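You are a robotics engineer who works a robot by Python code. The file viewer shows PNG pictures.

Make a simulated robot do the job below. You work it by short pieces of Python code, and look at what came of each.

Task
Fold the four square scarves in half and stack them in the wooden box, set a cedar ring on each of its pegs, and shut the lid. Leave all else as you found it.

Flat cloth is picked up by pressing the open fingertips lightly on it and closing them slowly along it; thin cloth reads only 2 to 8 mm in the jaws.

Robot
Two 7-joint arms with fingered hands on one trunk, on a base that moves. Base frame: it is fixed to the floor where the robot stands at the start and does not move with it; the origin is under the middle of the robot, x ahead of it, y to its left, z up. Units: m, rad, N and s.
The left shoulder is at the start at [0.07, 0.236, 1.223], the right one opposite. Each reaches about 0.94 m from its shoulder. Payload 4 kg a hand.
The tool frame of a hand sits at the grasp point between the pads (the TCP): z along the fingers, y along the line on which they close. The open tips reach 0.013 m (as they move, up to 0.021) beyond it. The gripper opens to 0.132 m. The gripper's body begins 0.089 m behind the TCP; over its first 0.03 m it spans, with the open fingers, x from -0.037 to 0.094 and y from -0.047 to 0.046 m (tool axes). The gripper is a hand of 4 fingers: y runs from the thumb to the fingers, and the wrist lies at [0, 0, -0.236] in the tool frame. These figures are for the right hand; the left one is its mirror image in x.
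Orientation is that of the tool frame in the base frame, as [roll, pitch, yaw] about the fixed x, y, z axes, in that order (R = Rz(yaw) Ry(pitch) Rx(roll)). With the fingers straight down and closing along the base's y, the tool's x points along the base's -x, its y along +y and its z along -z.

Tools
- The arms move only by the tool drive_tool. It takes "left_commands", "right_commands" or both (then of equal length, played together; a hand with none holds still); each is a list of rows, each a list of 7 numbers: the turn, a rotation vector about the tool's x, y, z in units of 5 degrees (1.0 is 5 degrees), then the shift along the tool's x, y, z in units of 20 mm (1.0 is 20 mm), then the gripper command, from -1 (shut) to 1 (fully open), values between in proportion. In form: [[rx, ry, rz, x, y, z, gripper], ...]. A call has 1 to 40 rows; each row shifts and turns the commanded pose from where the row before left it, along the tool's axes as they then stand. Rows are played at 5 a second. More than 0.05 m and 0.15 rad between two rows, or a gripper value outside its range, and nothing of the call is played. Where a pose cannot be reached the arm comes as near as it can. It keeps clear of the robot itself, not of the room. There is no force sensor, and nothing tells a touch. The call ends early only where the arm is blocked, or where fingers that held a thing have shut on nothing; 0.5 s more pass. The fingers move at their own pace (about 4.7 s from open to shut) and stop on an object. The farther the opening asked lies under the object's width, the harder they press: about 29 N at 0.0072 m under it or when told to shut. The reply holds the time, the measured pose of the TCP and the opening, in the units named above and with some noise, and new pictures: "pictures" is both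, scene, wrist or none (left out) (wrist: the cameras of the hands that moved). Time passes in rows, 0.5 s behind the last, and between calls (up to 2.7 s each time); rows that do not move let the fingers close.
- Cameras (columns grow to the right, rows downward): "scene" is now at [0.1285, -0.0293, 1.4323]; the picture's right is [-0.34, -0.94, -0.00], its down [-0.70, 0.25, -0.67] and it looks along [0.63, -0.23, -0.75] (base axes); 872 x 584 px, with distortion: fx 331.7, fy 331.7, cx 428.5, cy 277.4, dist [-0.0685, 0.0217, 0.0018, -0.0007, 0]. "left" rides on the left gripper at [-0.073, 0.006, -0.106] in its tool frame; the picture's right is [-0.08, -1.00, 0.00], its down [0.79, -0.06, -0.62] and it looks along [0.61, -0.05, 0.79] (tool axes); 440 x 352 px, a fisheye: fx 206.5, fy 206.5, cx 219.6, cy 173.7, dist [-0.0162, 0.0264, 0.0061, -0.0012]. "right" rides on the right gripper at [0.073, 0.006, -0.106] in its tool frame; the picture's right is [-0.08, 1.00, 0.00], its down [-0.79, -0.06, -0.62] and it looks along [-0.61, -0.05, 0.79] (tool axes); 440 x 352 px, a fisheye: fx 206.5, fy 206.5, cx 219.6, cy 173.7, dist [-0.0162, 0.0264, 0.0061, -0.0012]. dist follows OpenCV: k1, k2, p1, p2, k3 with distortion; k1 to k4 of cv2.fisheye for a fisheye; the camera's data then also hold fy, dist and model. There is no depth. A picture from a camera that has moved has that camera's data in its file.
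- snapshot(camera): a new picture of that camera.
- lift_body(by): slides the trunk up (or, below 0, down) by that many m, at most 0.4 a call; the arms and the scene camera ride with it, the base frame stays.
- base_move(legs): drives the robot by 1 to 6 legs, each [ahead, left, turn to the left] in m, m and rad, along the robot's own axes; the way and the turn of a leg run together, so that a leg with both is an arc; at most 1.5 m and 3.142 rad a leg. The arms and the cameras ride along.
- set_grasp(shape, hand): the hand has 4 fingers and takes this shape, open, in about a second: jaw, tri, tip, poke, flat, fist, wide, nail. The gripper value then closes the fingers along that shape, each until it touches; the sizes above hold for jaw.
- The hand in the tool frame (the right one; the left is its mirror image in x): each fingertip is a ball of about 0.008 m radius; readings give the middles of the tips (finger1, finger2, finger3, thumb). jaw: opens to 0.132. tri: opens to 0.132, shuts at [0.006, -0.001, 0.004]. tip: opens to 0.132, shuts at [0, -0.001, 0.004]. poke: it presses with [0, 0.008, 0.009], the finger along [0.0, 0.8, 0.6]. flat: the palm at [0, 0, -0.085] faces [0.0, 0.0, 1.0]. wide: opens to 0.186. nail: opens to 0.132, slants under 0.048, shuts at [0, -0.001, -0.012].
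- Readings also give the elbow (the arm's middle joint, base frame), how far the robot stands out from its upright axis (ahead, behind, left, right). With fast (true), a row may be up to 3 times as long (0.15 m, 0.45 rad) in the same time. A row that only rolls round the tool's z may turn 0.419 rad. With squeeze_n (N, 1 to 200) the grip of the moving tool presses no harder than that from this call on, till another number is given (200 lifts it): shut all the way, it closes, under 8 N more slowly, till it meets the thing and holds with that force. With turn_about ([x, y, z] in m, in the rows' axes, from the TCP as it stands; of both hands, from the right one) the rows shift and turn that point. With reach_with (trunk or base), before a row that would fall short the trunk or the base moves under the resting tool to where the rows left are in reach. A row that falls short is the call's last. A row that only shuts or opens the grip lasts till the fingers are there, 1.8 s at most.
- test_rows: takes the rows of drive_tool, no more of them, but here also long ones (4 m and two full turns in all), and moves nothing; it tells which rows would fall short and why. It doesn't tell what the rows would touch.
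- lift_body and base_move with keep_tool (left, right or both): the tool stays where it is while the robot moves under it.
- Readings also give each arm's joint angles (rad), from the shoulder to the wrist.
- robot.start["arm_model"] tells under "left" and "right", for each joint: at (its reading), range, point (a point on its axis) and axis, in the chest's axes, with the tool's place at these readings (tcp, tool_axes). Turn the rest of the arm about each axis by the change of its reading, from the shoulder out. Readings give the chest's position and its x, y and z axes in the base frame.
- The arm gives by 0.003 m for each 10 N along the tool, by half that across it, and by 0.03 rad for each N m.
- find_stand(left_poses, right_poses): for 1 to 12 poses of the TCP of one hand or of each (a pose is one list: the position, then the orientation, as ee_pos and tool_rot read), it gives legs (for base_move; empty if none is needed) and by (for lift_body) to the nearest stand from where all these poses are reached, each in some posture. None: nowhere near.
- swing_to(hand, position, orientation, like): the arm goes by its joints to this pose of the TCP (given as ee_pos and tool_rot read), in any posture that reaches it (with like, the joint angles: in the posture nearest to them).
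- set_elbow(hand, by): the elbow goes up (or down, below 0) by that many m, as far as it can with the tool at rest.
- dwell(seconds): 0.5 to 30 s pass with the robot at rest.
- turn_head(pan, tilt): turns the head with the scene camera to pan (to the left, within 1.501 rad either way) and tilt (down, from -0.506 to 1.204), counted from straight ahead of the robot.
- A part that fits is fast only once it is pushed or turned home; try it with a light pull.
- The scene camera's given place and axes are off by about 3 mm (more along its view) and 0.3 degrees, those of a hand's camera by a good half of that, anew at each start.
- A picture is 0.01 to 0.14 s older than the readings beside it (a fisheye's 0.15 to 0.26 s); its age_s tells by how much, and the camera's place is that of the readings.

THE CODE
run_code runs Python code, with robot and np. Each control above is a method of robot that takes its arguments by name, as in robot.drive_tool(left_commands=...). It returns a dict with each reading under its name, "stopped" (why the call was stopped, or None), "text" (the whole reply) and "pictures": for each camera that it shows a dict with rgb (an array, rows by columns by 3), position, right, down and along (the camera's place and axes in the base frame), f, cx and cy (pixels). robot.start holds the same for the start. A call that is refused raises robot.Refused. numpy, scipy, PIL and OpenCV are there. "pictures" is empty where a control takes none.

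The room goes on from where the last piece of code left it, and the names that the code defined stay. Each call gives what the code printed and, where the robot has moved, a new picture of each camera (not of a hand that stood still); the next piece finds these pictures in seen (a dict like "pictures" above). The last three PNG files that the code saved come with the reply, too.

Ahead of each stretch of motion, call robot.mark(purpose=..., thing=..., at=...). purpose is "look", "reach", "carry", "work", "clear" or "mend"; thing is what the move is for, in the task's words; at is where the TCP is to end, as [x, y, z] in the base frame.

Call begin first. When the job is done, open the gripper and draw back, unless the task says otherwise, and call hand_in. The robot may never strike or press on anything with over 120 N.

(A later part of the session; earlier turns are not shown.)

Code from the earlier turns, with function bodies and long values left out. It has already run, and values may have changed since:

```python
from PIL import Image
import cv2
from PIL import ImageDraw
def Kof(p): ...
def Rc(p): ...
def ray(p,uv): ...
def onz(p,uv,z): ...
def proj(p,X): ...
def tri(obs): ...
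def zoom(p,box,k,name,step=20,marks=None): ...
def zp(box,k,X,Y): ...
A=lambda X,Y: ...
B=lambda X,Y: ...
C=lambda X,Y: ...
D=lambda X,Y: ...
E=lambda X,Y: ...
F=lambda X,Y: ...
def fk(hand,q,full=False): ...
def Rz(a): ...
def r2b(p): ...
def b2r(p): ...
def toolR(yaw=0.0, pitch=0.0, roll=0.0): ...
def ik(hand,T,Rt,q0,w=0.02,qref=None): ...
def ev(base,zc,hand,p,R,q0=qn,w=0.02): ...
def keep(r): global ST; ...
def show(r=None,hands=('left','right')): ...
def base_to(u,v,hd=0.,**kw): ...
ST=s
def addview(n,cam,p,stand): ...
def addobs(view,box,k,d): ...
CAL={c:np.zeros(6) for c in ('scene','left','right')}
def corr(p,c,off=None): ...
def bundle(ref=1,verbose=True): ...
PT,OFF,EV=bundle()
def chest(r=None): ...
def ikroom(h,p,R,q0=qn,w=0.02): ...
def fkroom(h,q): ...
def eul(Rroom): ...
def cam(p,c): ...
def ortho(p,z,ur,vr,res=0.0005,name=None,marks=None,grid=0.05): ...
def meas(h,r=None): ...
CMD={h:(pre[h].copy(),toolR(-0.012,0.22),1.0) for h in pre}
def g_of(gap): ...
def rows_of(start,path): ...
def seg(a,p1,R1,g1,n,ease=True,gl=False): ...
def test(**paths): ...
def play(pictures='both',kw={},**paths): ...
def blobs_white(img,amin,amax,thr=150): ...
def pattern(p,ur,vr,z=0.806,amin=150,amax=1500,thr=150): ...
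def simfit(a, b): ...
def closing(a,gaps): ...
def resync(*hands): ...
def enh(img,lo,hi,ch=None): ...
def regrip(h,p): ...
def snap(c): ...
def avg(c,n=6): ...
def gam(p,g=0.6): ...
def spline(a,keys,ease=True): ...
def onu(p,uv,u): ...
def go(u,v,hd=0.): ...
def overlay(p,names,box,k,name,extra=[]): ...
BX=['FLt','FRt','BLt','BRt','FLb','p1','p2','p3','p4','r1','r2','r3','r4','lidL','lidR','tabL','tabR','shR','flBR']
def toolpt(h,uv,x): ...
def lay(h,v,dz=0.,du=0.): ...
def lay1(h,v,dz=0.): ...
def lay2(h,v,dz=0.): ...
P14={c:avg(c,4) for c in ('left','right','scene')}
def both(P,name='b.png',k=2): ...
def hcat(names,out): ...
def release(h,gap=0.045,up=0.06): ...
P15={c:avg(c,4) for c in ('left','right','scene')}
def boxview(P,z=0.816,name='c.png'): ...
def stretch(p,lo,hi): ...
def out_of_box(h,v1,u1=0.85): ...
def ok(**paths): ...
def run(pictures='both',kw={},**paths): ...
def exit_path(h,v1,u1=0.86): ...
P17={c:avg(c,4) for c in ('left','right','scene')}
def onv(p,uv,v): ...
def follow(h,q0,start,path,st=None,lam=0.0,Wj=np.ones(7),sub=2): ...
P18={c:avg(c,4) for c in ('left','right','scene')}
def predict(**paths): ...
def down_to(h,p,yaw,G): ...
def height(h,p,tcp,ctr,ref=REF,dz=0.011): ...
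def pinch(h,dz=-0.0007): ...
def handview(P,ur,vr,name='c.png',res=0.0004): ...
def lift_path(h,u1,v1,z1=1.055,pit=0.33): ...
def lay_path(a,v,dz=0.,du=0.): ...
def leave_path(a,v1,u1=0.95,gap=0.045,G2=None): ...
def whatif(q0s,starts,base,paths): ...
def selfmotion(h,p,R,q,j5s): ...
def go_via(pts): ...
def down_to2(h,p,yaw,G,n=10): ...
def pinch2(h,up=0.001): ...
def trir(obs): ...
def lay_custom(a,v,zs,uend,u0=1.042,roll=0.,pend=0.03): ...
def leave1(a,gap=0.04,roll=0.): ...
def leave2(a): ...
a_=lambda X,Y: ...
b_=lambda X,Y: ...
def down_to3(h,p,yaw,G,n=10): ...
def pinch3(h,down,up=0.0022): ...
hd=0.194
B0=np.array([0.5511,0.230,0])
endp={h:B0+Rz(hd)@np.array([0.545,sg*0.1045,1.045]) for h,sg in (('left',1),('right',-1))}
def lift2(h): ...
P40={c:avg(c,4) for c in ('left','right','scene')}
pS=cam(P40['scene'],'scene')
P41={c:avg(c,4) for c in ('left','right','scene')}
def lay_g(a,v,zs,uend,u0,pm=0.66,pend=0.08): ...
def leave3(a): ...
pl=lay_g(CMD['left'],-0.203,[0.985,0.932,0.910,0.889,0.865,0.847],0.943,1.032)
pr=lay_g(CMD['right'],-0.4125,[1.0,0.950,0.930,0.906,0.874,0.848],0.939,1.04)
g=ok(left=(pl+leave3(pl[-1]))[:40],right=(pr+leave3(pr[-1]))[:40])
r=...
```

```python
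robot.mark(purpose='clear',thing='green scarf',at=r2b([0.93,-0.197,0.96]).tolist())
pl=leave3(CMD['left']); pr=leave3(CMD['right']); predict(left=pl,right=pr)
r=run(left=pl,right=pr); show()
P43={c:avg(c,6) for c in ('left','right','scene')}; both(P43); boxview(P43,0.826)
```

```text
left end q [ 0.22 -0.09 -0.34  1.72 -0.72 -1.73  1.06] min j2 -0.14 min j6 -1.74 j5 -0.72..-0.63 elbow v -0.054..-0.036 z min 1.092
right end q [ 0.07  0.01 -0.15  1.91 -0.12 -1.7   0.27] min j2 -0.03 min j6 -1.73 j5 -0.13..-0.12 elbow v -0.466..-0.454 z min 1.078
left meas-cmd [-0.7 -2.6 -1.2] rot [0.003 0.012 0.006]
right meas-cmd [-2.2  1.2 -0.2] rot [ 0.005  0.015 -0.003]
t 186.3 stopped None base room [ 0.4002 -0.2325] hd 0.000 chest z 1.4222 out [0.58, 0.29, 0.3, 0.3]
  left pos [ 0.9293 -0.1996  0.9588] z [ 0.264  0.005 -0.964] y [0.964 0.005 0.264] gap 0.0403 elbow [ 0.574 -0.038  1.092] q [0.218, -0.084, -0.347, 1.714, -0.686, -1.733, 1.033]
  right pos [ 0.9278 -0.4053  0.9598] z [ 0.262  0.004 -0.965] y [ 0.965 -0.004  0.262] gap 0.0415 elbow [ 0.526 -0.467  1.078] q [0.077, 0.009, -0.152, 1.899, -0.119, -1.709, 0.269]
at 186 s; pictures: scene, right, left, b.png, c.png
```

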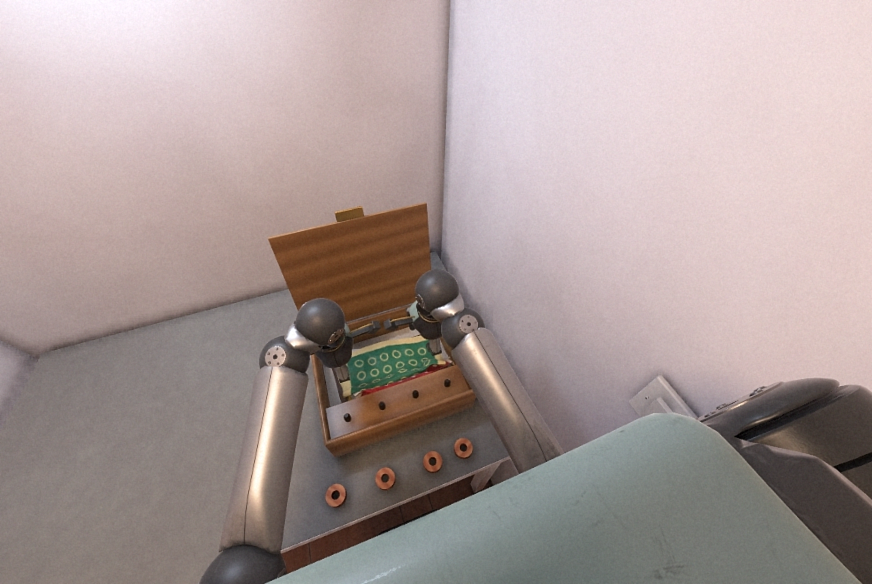

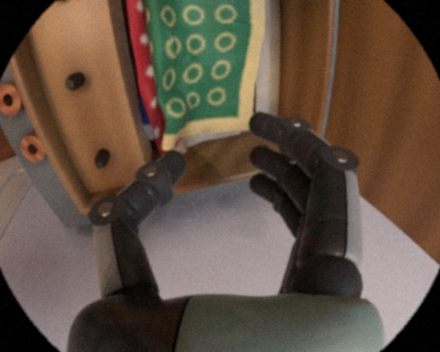

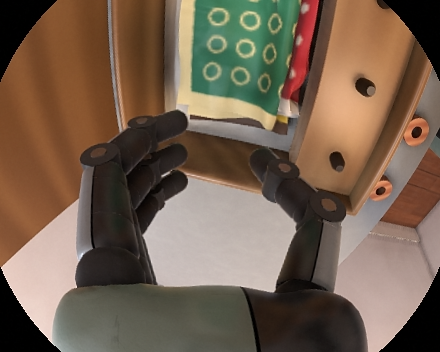

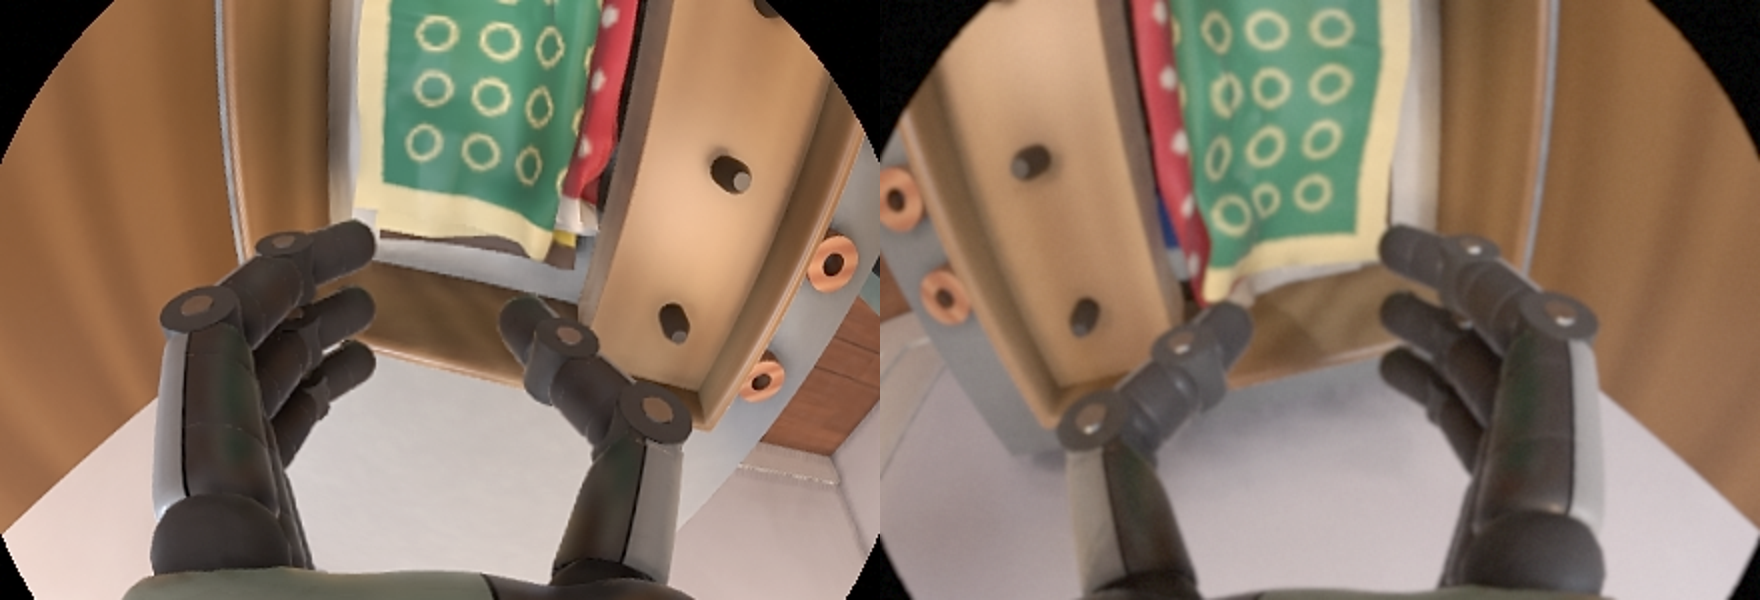

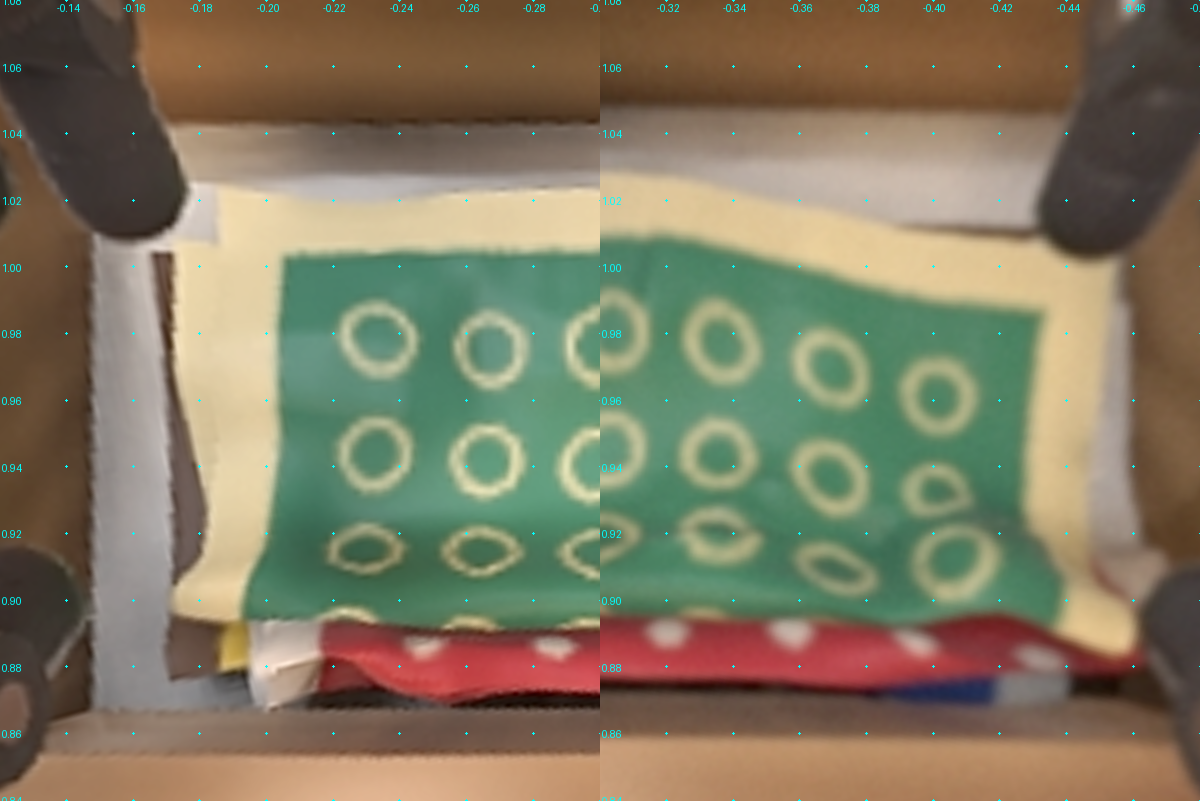

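```python
pL=cam(P43['left'],'left'); pR=cam(P43['right'],'right'); pS=cam(P43['scene'],'scene')
ortho(gam(pS,.8),0.818,(0.66,0.74),(-0.45,-0.08),0.00025,'a.png',grid=0.01,marks=[PT[n] for n in ('r1','r2','r3','r4')])
zoom(gam(cam(P14['left'],'left'),.7),(350,190,410,255),10,'t1.png',step=10); zoom(gam(cam(P15['left'],'left'),.7),(360,55,420,110),10,'t2.png',step=10); zoom(gam(P43['left'],.7),(345,70,405,125),10,'t3.png',step=10); hcat(['t1.png','t2.png','t3.png'],'b.png')
ortho(gam(cam(P18['left'],'left'),.8),0.818,(0.66,0.74),(-0.16,-0.08),0.00015,'t1.png',grid=0.01); ortho(gam(cam(P17['left'],'left'),.8),0.818,(0.66,0.74),(-0.16,-0.08),0.00015,'t2.png',grid=0.01); ortho(gam(cam(P17['right'],'right'),.8),0.818,(0.66,0.74),(-0.38,-0.30),0.00015,'t3.png',grid=0.01); hcat(['t1.png','t2.png','t3.png'],'c.png')
for n in 'ab': Image.open(n+'.png').copy().save(n+'.png')
```

```text
at 186 s; pictures: c.png, a.png, b.png
```

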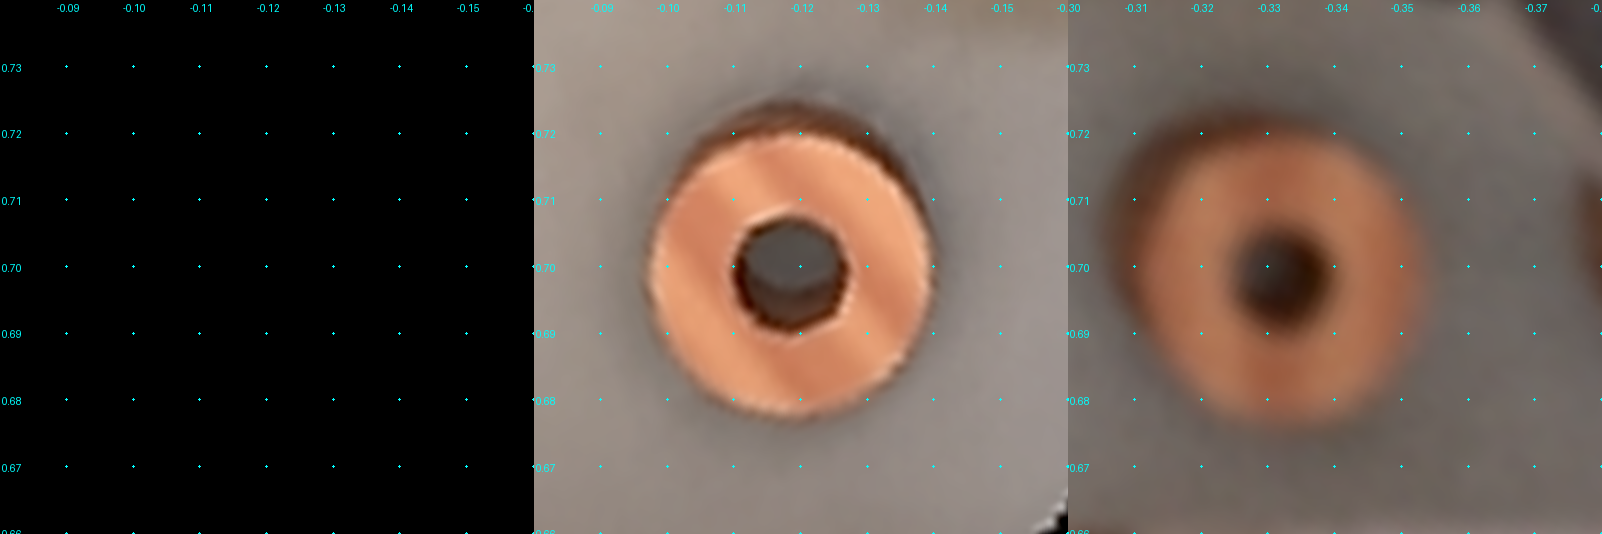

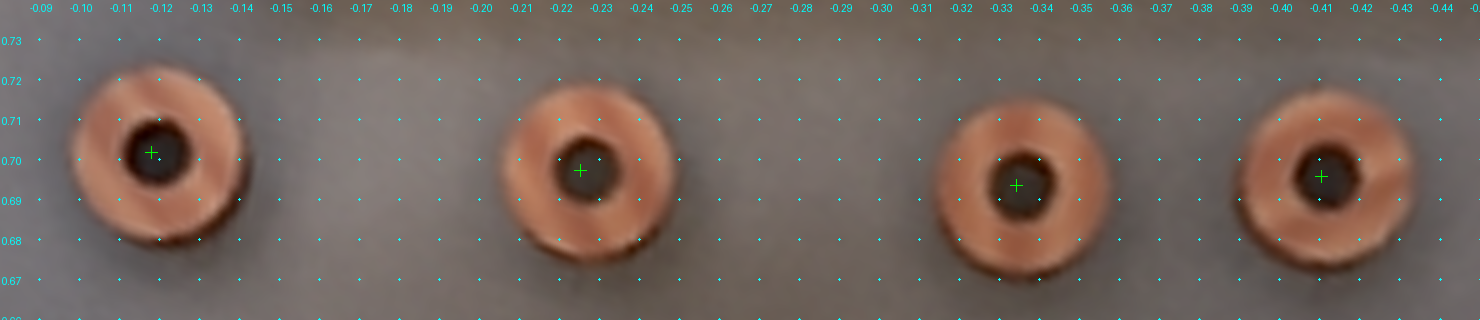

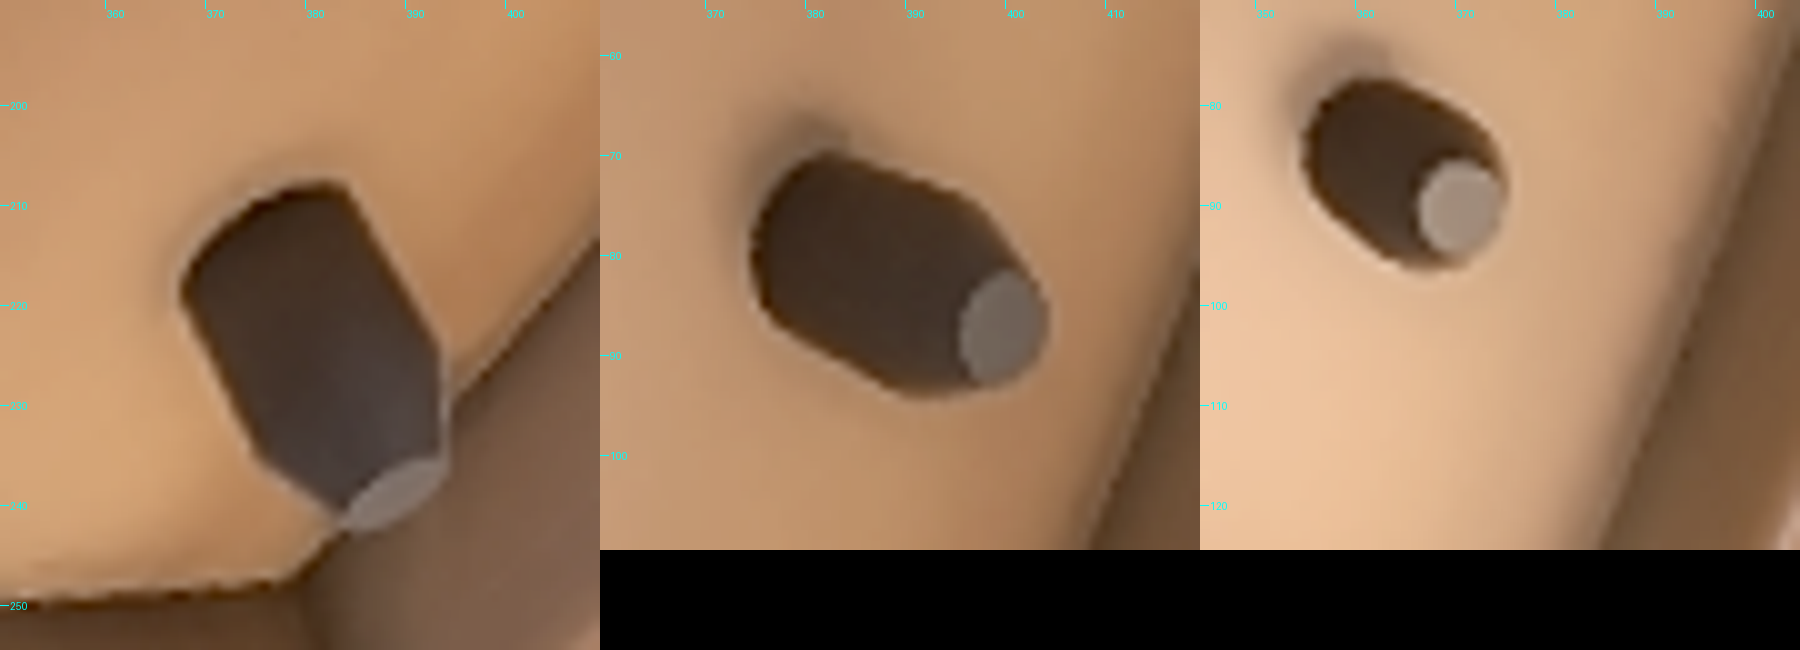

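```python
import inspect
P44={c:cam(avg(c,4),c) for c in ('scene','left','right')}
Image.fromarray(P44['scene']['rgb']).resize((1308,876),Image.BICUBIC).save('s.png')
Image.fromarray(np.hstack([P44['left']['rgb'],P44['right']['rgb']])).resize((1760,704),Image.BICUBIC).save('h.png')
show()
print({k:v for k,v in ST.items() if k not in ('pictures','text')})
```

```text
t 186.3 stopped None base room [ 0.4002 -0.2325] hd 0.000 chest z 1.4222 out [0.58, 0.29, 0.3, 0.3]
  left pos [ 0.9293 -0.1996  0.9588] z [ 0.264  0.005 -0.964] y [0.964 0.005 0.264] gap 0.0403 elbow [ 0.574 -0.038  1.092] q [0.218, -0.084, -0.347, 1.714, -0.686, -1.733, 1.033]
  right pos [ 0.9278 -0.4053  0.9598] z [ 0.262  0.004 -0.965] y [ 0.965 -0.004  0.262] gap 0.0415 elbow [ 0.526 -0.467  1.078] q [0.077, 0.009, -0.152, 1.899, -0.119, -1.709, 0.269]
{'stopped': None, 't': 186.3, 'left_ee_pos': [0.9162, -0.2531, 0.9588], 'left_tool_rot': [2.874, -0.003, 1.519], 'left_finger_gap': 0.0403, 'left_shape': 'jaw', 'left_fingertips': [[-0.0226, 0.0282, 0.0044], [0.0009, 0.0272, 0.005], [0.0234, 0.0277, 0.0049], [0.0005, -0.0299, 0.0026]], 'left_joint angles': [0.218, -0.084, -0.347, 1.714, -0.686, -1.733, 1.033], 'left_elbow': [0.5708, -0.0709, 1.0921], 'right_ee_pos': [0.9027, -0.4584, 0.9598], 'right_tool_rot': [2.877, -0.005, 1.51], 'right_finger_gap': 0.0415, 'right_shape': 'jaw', 'right_fingertips': [[0.0229, 0.0275, 0.0049], [-0.0005, 0.0275, 0.0052], [-0.023, 0.028, 0.0053], [0.0, -0.0298, 0.0027]], 'right_joint angles': [0.077, 0.009, -0.152, 1.899, -0.119, -1.709, 0.269], 'right_elbow': [0.4981, -0.4971, 1.078], "left joints allow a turn about the tool's z of": [0.698, -3.316], "right joints allow a turn about the tool's z of": [3.665, -1.92], 'trunk travel left (down, up)': [-0.902, 0.038], 'robot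 x, y, heading': [0.386, -0.2553, -0.058], 'stands out': [0.58, 0.29, 0.3, 0.3], 'chest position': [0.3889, -0.2568, 1.4222], 'chest axes': [[0.9981, -0.0615, -0.0026], [0.0615, 0.9981, 0.0003], [0.0026, -0.0005, 1.0]], 'head pan, tilt': [-0.347, 0.84]}
at 186 s; pictures: s.png, h.png
```

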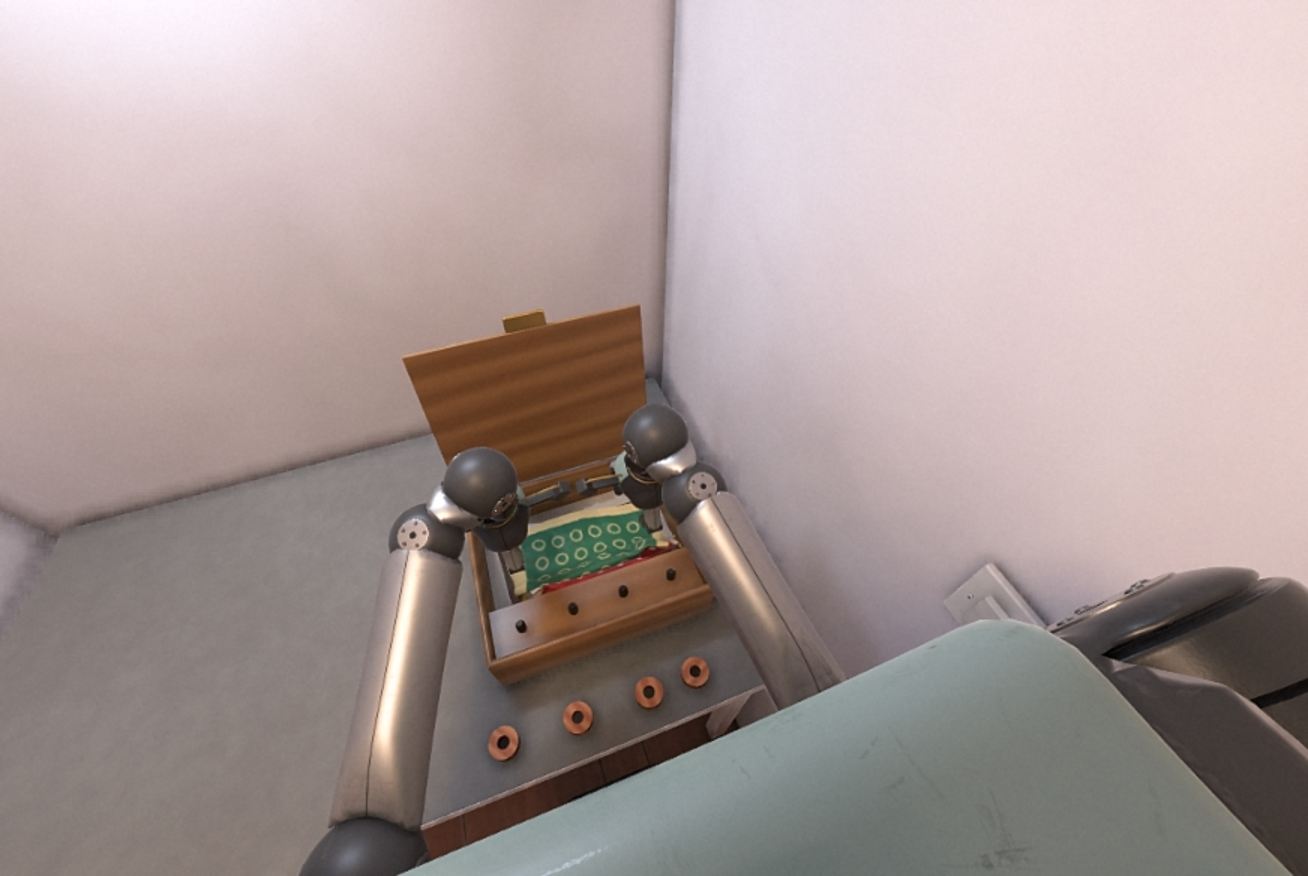

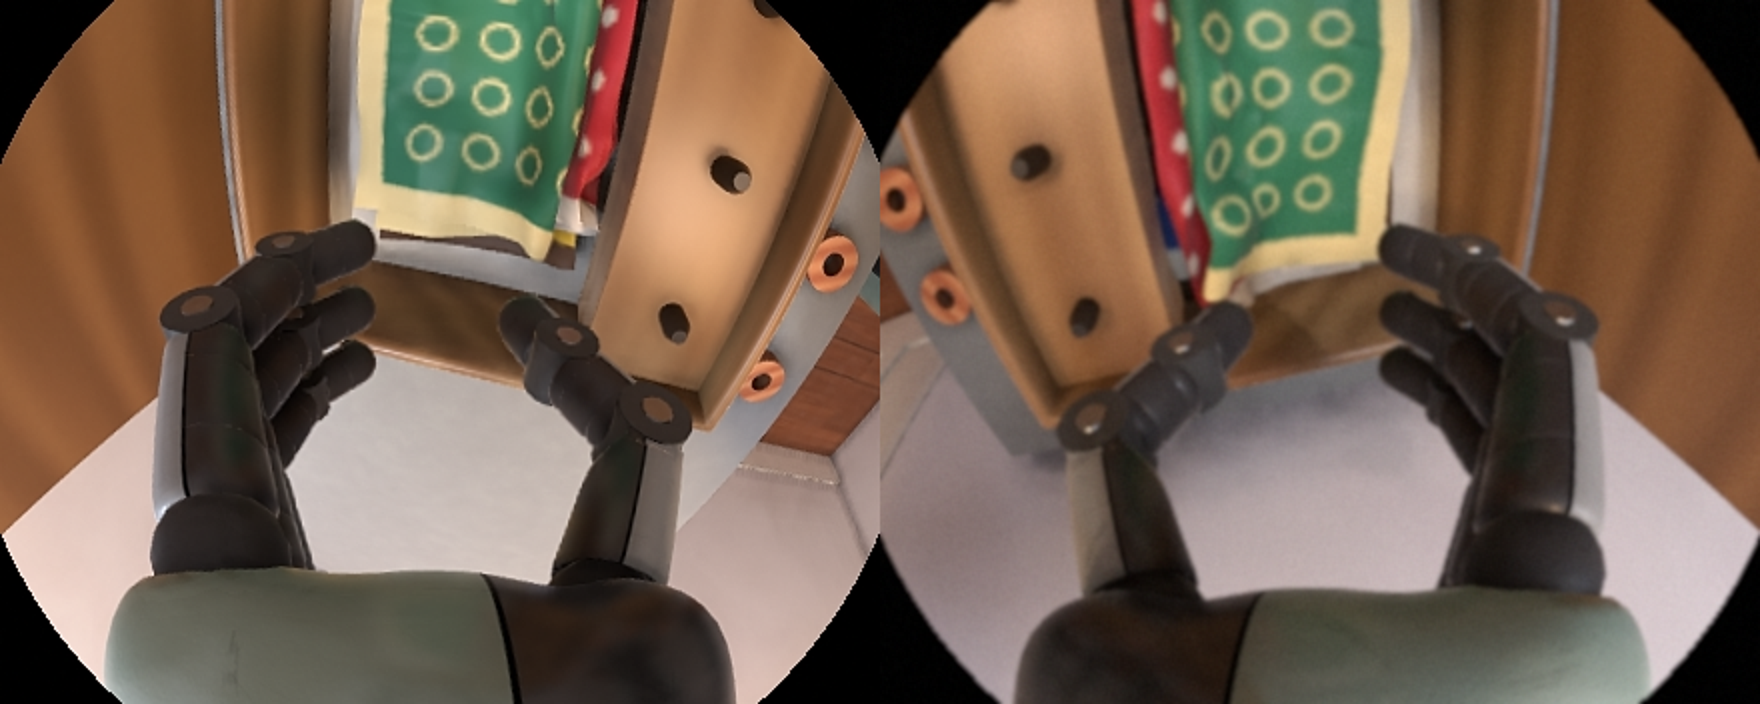

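```python
resync()
Y=np.radians(52)
RL,RR=toolR(-Y,0,0),toolR(Y,0,0)
g60=g_of(0.062)
L1=spline(CMD['left'],[(5,(0.80,-0.150,0.955),toolR(-Y*0.55,0.1,0),g60),(4,(0.705,-0.118,0.915),RL,g60),(4,(0.699,-0.117,0.862),RL,g60)])
R1=spline(CMD['right'],[(5,(0.80,-0.408,0.955),toolR(Y*0.55,0.1,0),g60),(4,(0.703,-0.410,0.915),RR,g60),(4,(0.697,-0.410,0.866),RR,g60)])
def ext(path,keys): return path+spline(path[-1],keys)
L2=ext(L1,[(2,(0.699,-0.117,0.813),RL,g60)]); R2=ext(R1,[(2,(0.697,-0.410,0.817),RR,g60)])
L3=ext(L2,[(3,(0.705,-0.12,0.92),RL,g60),(4,(0.824,-0.179,0.93),RL,g60),(2,(0.824,-0.179,0.885),RL,g60)])
R3=ext(R2,[(3,(0.703,-0.41,0.92),RR,g60),(4,(0.828,-0.420,0.93),RR,g60),(2,(0.828,-0.420,0.885),RR,g60)])
for a,b in ((L1,R1),(L2,R2),(L3,R3)):
    predict(left=a,right=b); print(ok(left=a,right=b))
print([ (j['range']) for j in robot.start['arm_model']['left']['joints']] if 'joints' in robot.start['arm_model']['left'] else robot.start['arm_model']['left'])
```

```text
left end q [-0.37 -0.16 -0.04  2.03 -1.07 -1.76  0.14] min j2 -0.37 min j6 -1.97 j5 -1.07..-0.74 elbow v -0.123..-0.053 z min 1.085
right end q [-0.46 -0.02 -0.06  2.13 -0.43 -1.68 -0.44] min j2 -0.15 min j6 -1.91 j5 -0.43..-0.16 elbow v -0.458..-0.416 z min 1.076
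(True, 'every row is in reach')
left end q [-0.3   0.06 -0.19  1.88 -1.05 -1.57  0.35] min j2 -0.37 min j6 -1.97 j5 -1.07..-0.74 elbow v -0.123..0.017 z min 1.081
right end q [-0.44  0.07 -0.12  1.99 -0.42 -1.54 -0.36] min j2 -0.15 min j6 -1.91 j5 -0.43..-0.16 elbow v -0.487..-0.416 z min 1.076
(True, 'every row is in reach')
left end q [ 0.01 -0.24 -0.1   1.7  -0.98 -1.86  0.17] min j2 -0.37 min j6 -2.01 j5 -1.09..-0.74 elbow v -0.123..0.017 z min 1.081
right end q [-0.08 -0.09  0.01  1.87 -0.39 -1.8  -0.55] min j2 -0.15 min j6 -1.93 j5 -0.44..-0.16 elbow v -0.487..-0.416 z min 1.075
(True, 'every row is in reach')
{'at': [2.04099, 0.10804, -1.94779, 1.59191, -1.23011, 0.466, -1.66784], 'range': [[-1.15192, 2.96706], [-0.40143, 2.56563], [-2.56563, 2.56563], [0.03491, 2.51327], [-1.46608, 1.46608], [-2.00713, 2.00713], [-3.00197, 3.00197]], 'point': [[0.0662, 0.1644, 0.0002], [0.0662, 0.2377, 0.0001], [0.1584, 0.249, 0.0473], [0.3816, 0.2464, 0.1486], [0.4763, -0.0105, 0.0814], [0.5113, -0.0079, 0.0112], [0.5112, -0.0084, -0.0438]], 'axis': [[0.0, -1.0, 0.0018], [-0.4558, 0.0016, 0.8901], [-0.8849, -0.1086, -0.453], [0.3885, 0.3646, -0.8463], [-0.8901, -0.089, -0.4469], [-0.0948, 0.9955, -0.0095], [0.0018, 0.0097, 1.0]], 'slides': [False, False, False, False, False, False, False], 'tcp': [0.5109, -0.0102, -0.2251], 'tool_axes': [[-1.0, 0.0021, 0.0018], [0.0021, 1.0, -0.0097], [-0.0018, -0.0097, -1.0]]}
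at 186 s; pictures: scene
```

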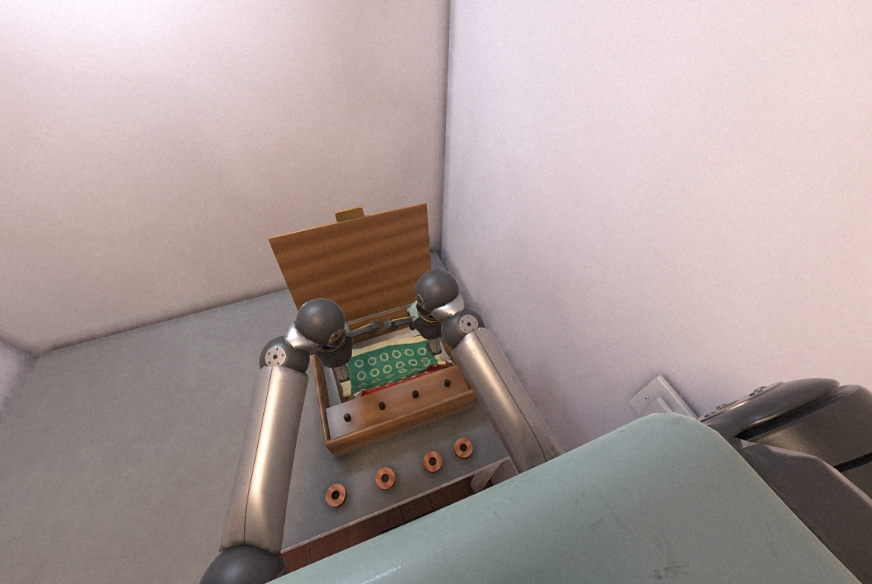

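```python
L1=spline(CMD['left'],[(5,(0.82,-0.128,0.945),toolR(-Y*0.5,0.14,0),g60),(4,(0.708,-0.116,0.912),toolR(-Y*0.95,0.02,0),g60),(4,(0.699,-0.116,0.856),RL,g60),(1,(0.699,-0.116,0.853),RL,g60)])
R1=spline(CMD['right'],[(5,(0.82,-0.410,0.945),toolR(Y*0.5,0.14,0),g60),(4,(0.705,-0.410,0.914),toolR(Y*0.95,0.02,0),g60),(4,(0.697,-0.410,0.860),RR,g60),(1,(0.697,-0.410,0.857),RR,g60)])
print(np.array([p[0] for p in L1]).round(3))
predict(left=L1,right=R1); print(ok(left=L1,right=R1))
```

```text
[[ 0.91  -0.18   0.958]
 [ 0.889 -0.162  0.956]
 [ 0.867 -0.147  0.953]
 [ 0.844 -0.135  0.949]
 [ 0.82  -0.128  0.945]
 [ 0.789 -0.123  0.939]
 [ 0.754 -0.12   0.932]
 [ 0.723 -0.117  0.922]
 [ 0.708 -0.116  0.912]
 [ 0.704 -0.116  0.898]
 [ 0.701 -0.116  0.881]
 [ 0.7   -0.116  0.865]
 [ 0.699 -0.116  0.856]
 [ 0.699 -0.116  0.853]]
left end q [-0.36 -0.14 -0.04  2.   -1.11 -1.73  0.19] min j2 -0.37 min j6 -1.91 j5 -1.11..-0.74 elbow v -0.120..-0.046 z min 1.084
right end q [-0.46 -0.01 -0.06  2.11 -0.45 -1.66 -0.41] min j2 -0.15 min j6 -1.84 j5 -0.45..-0.16 elbow v -0.461..-0.414 z min 1.076
(True, 'every row is in reach')
at 186 s; pictures: scene
```

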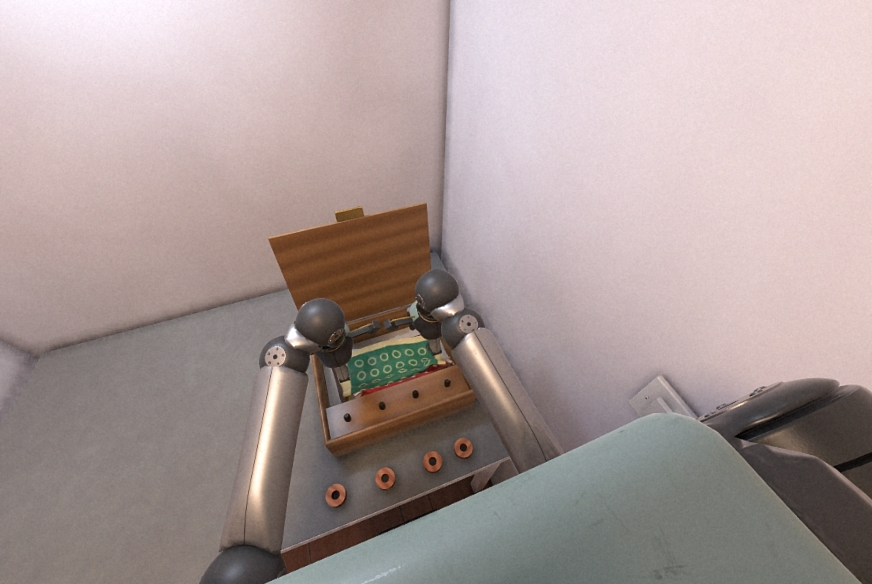

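```python
L1=spline(CMD['left'],[(5,(0.82,-0.128,0.948),toolR(-Y*0.5,0.14,0),g60),(4,(0.708,-0.116,0.918),toolR(-Y*0.95,0.02,0),g60),(4,(0.699,-0.116,0.856),RL,g60),(1,(0.699,-0.116,0.853),RL,g60)])
R1=spline(CMD['right'],[(5,(0.82,-0.410,0.948),toolR(Y*0.5,0.14,0),g60),(4,(0.705,-0.410,0.920),toolR(Y*0.95,0.02,0),g60),(4,(0.697,-0.410,0.860),RR,g60),(1,(0.697,-0.410,0.857),RR,g60)])
robot.mark(purpose='reach',thing='cedar rings',at=r2b((0.699,-0.116,0.853)).tolist())
r=run(left=L1,right=R1,pictures='none'); show()
P45={c:cam(avg(c,4),c) for c in ('scene','left','right')}
both(P45)
```

```text
left meas-cmd [ 1.2  0.6 -0.9] rot [ 0.003 -0.009 -0.001]
right meas-cmd [ 0.2  0.1 -1.2] rot [-0.    -0.006 -0.001]
t 190.4 stopped None base room [ 0.4002 -0.2325] hd 0.000 chest z 1.4225 out [0.37, 0.29, 0.33, 0.3]
  left pos [ 0.7002 -0.1154  0.8521] z [ 0.009  0.003 -1.   ] y [ 0.615 -0.789  0.004] gap 0.0611 elbow [0.373 0.034 1.089] q [-0.372, 0.12, -0.346, 2.046, -0.291, -1.653, -0.25]
  right pos [ 0.6972 -0.4099  0.8558] z [ 0.006 -0.    -1.   ] y [0.617 0.787 0.004] gap 0.0616 elbow [ 0.345 -0.471  1.097] q [-0.452, 0.016, -0.094, 2.098, -0.396, -1.644, -0.424]
at 190 s; pictures: scene, right, left, b.png
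```

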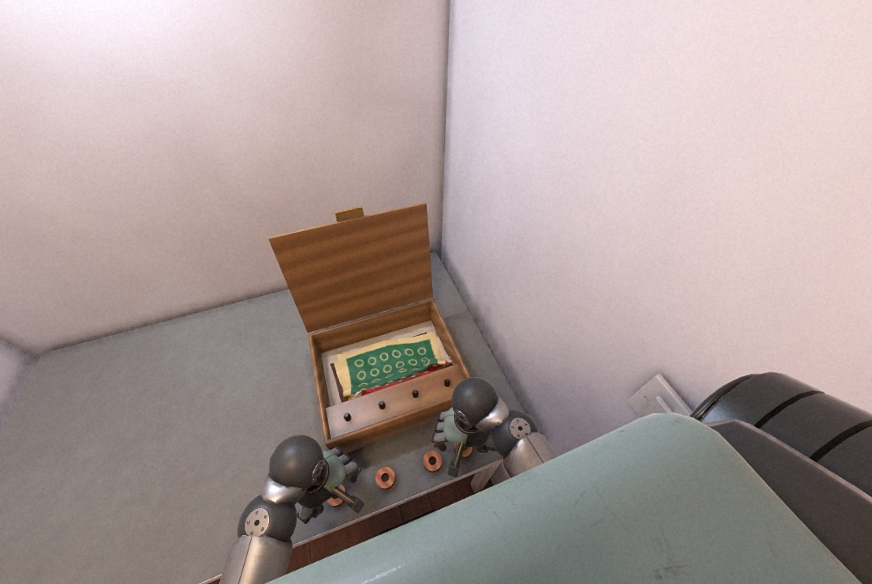

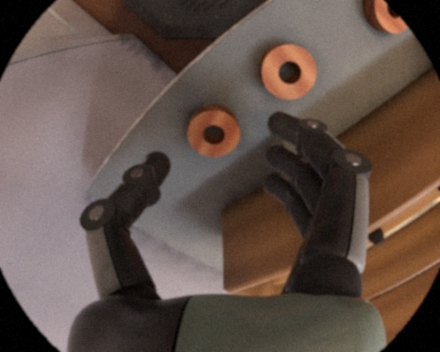

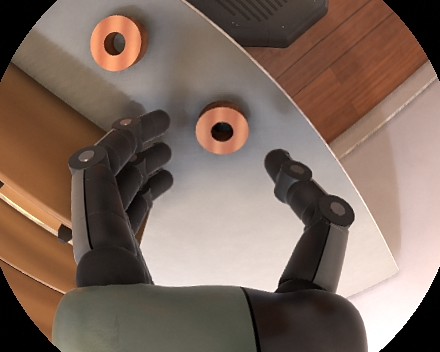

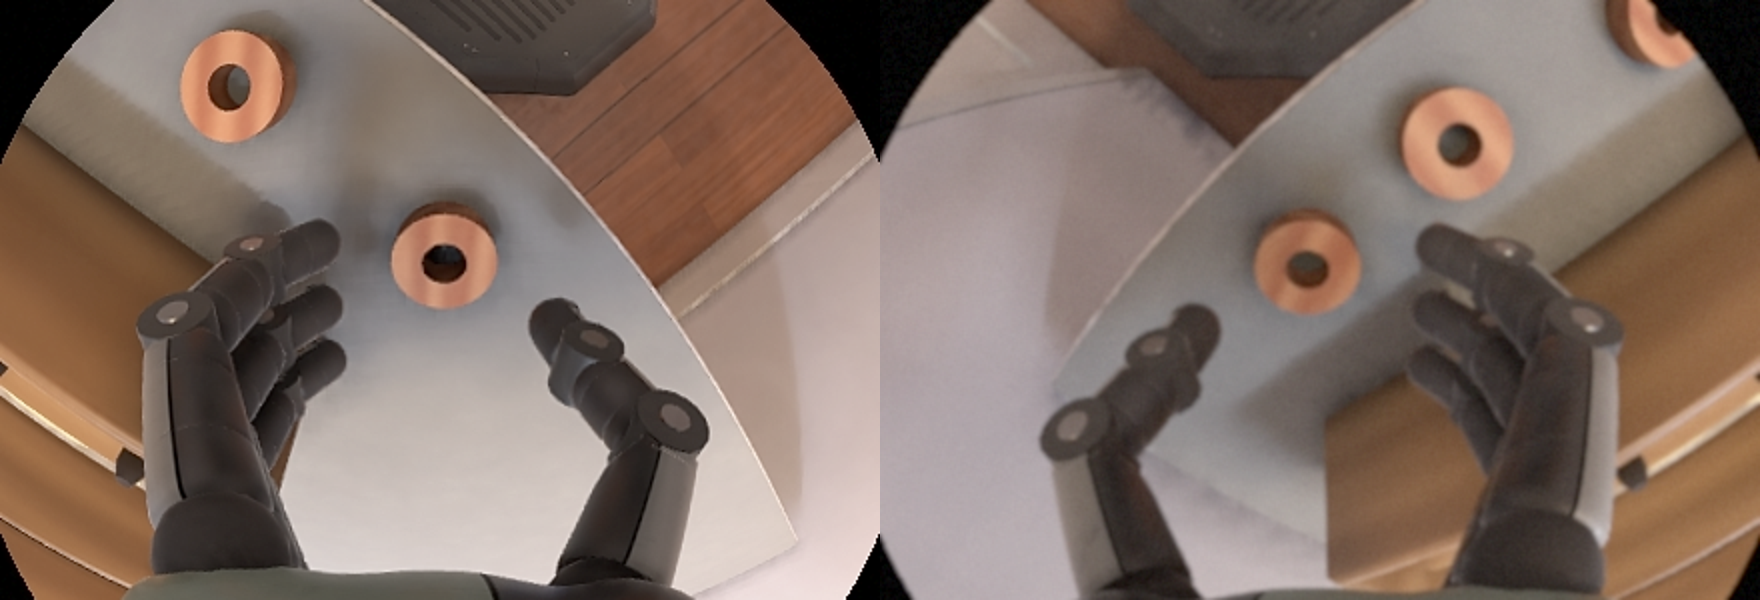

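```python
def ringfit(p,c0,z,name=None,half=0.04):
    res=0.0002; ur=(c0[0]-half,c0[0]+half); vr=(c0[1]-half,c0[1]+half)
    o=ortho(p,z,ur,vr,res).astype(float); f=cv2.GaussianBlur(o[...,0]-0.5*o[...,2]-0.2*o[...,1],(0,0),1.5)
    out=[]
    for (r0,r1,sg) in ((0.017,0.026,-1),(0.004,0.013,1)):
        c=np.array(c0[:2],float)
        for it in range(4):
            pts=[]
            for a in np.linspace(0,2*np.pi,72,endpoint=False):
                rr=np.arange(r0,r1,res/2); U=c[0]+rr*np.cos(a); V=c[1]+rr*np.sin(a)
                s=cv2.remap(f.astype(np.float32),((vr[1]-V)/res).astype(np.float32)[None],((ur[1]-U)/res).astype(np.float32)[None],cv2.INTER_LINEAR)[0]
                k=np.argmax(sg*np.gradient(s)); pts.append((U[k],V[k]))
            pts=np.array(pts); w=np.ones(len(pts),bool)
            for j in range(4):
                A=np.c_[2*pts[w],np.ones(w.sum())]; s=np.linalg.lstsq(A,(pts[w]**2).sum(1),rcond=None)[0]; c=s[:2]; R_=np.sqrt(s[2]+c@c)
                e=np.abs(np.linalg.norm(pts-c,axis=1)-R_); w=e<max(np.percentile(e,65),0.0003)
        out.append((c.round(4),round(2*R_,4),round(float(e[w].mean()),4)))
    if name: ortho(p,z,ur,vr,res,name,marks=[out[0][0],out[1][0]],grid=0.02)
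    return out
print('L r1',ringfit(P45['left'],(0.699,-0.118),0.815,'t1.png'))
print('L r2',ringfit(P45['left'],(0.695,-0.226),0.815,'t2.png'))
print('R r4',ringfit(P45['right'],(0.697,-0.410),0.819,'t3.png'))
print('R r3',ringfit(P45['right'],(0.695,-0.334),0.819,'t4.png'))
hcat(['t1.png','t2.png','t3.png','t4.png'],'b.png')
for c in ('left','right'): print(c,b2r(P45[c]['position']),P45[c]['spread'])
```

```text
L r1 [(array([ 0.6963, -0.117 ]), np.float64(0.0419), 0.0001), (array([ 0.6964, -0.1168]), np.float64(0.0174), 0.0001)]
L r2 [(array([ 0.6926, -0.2247]), np.float64(0.0419), 0.0001), (array([ 0.6925, -0.2247]), np.float64(0.0176), 0.0001)]
R r4 [(array([ 0.6931, -0.4112]), np.float64(0.0404), 0.0001), (array([ 0.6932, -0.4112]), np.float64(0.0163), 0.0001)]
R r3 [(array([ 0.6916, -0.3382]), np.float64(0.0404), 0.0001), (array([ 0.6918, -0.3382]), np.float64(0.0161), 0.0001)]
left [ 0.6428 -0.1673  0.9611] 5.970573492899426
right [ 0.643  -0.3588  0.9593] 5.0450469436694325
at 190 s; pictures: b.png
```

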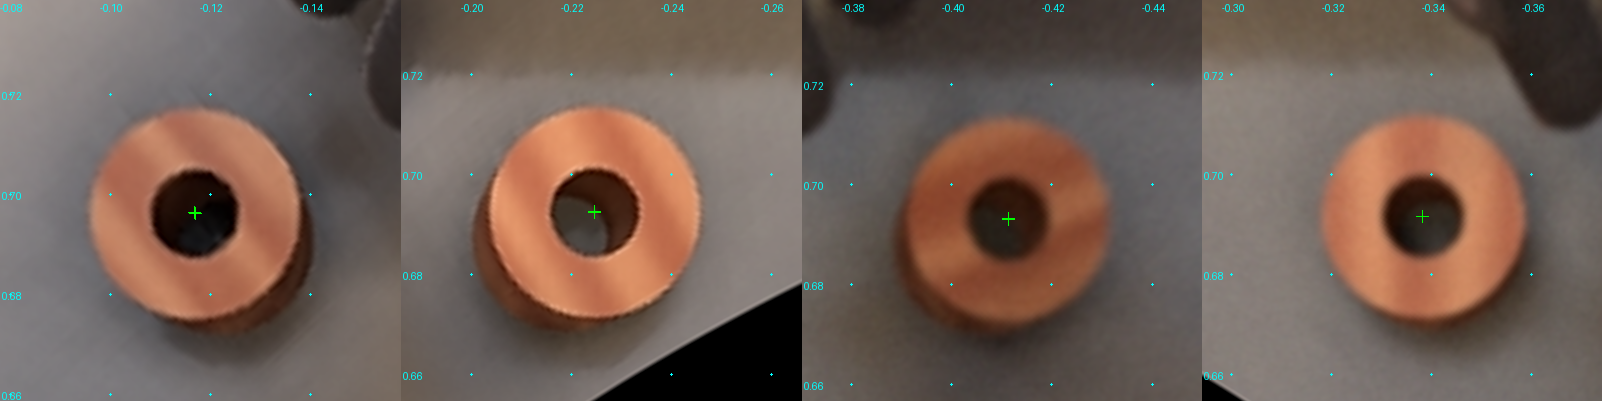

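```python
def tipview(P,h,name,k=5,box=(130,90,330,220)):
    p=P[h]; m=meas(h); T=np.array(ST[h+'_fingertips'])@m[1].T+m[0]
    im=Image.fromarray(gam(p,.6)['rgb']).crop(box); im=im.resize((im.width*k,im.height*k),Image.BICUBIC); d=ImageDraw.Draw(im)
    for t in T:
        X=r2b(t); n=X-p['position']; n/=np.linalg.norm(n); a=np.cross(n,[0,0,1]); a/=np.linalg.norm(a); b=np.cross(n,a)
        uv=proj(p,[X+0.008*(a*np.cos(s)+b*np.sin(s)) for s in np.linspace(0,6.28,24)])
        for u,v in uv: d.point([((u-box[0]+.5)*k+i,(v-box[1]+.5)*k+j) for i in (0,1) for j in (0,1)],fill=(0,255,0))
    im.save(name)
tipview(P45,'left','t1.png',4); tipview(P45,'right','t2.png',4); hcat(['t1.png','t2.png'],'b.png'); print(CAL)
```

```text
{'scene': array([-0.0032, -0.0036, -0.0013,  0.0021,  0.0002, -0.0016]), 'left': array([-0.0019, -0.0012,  0.003 ,  0.0001, -0.    , -0.0048]), 'right': array([-0.0044,  0.0025,  0.0006,  0.0015, -0.0024,  0.0016])}
at 190 s; pictures: b.png
```

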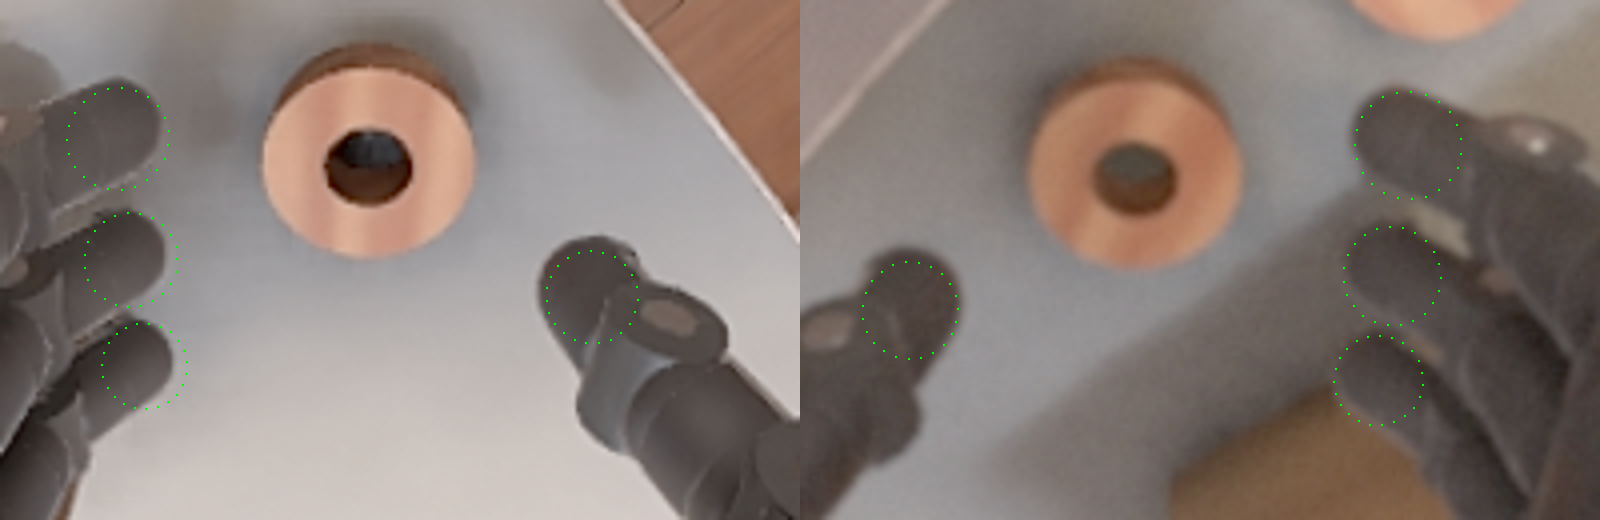

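```python
g56=g_of(0.055)
L=seg(CMD['left'],(0.6955,-0.1177,0.8153),RL,g56,4); R=seg(CMD['right'],(0.6955,-0.4126,0.8165),RR,g56,4)
robot.mark(purpose='reach',thing='cedar rings',at=r2b((0.6955,-0.1177,0.8153)).tolist())
r=run(left=L,right=R,pictures='none'); show()
P46={c:cam(avg(c,4),c) for c in ('left','right')}
print('L r1',ringfit(P46['left'],(0.696,-0.117),0.815))
print('R r4',ringfit(P46['right'],(0.695,-0.413),0.8135))
for c in ('left','right'): print(c,b2r(P46[c]['position']),ST[c+'_fingertips'])
tipview(P46,'left','t1.png',4); tipview(P46,'right','t2.png',4); hcat(['t1.png','t2.png'],'b.png')
```

```text
left meas-cmd [ 1.1  0.2 -1.4] rot [ 0.003 -0.009 -0.001]
right meas-cmd [ 0.8  0.6 -0.5] rot [ 0.001 -0.007 -0.001]
t 191.5 stopped None base room [ 0.4002 -0.2325] hd 0.000 chest z 1.4225 out [0.37, 0.29, 0.35, 0.32]
  left pos [ 0.6966 -0.1175  0.8139] z [ 0.009  0.003 -1.   ] y [ 0.615 -0.789  0.004] gap 0.0554 elbow [0.38  0.049 1.089] q [-0.349, 0.169, -0.394, 1.939, -0.279, -1.543, -0.199]
  right pos [ 0.6963 -0.412   0.816 ] z [ 0.007  0.001 -1.   ] y [0.617 0.787 0.006] gap 0.0552 elbow [ 0.35  -0.493  1.096] q [-0.438, 0.08, -0.131, 1.984, -0.384, -1.527, -0.374]
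L r1 [(array([ 0.6943, -0.1176]), np.float64(0.0411), 0.0001), (array([ 0.6944, -0.1176]), np.float64(0.0171), 0.0001)]
R r4 [(array([ 0.6953, -0.4122]), np.float64(0.0417), 0.0001), (array([ 0.6954, -0.4124]), np.float64(0.0169), 0.0001)]
left [ 0.6392 -0.1695  0.9227] [[-0.0226, 0.0349, 0.0048], [-0.0006, 0.0361, 0.0051], [0.0232, 0.0351, 0.0054], [0.0005, -0.0369, 0.0041]]
right [ 0.6421 -0.3611  0.9196] [[0.023, 0.0363, 0.0057], [-0.0006, 0.036, 0.0047], [-0.0223, 0.0354, 0.0038], [-0.0001, -0.0369, 0.0046]]
at 192 s; pictures: scene, right, left, b.png
```

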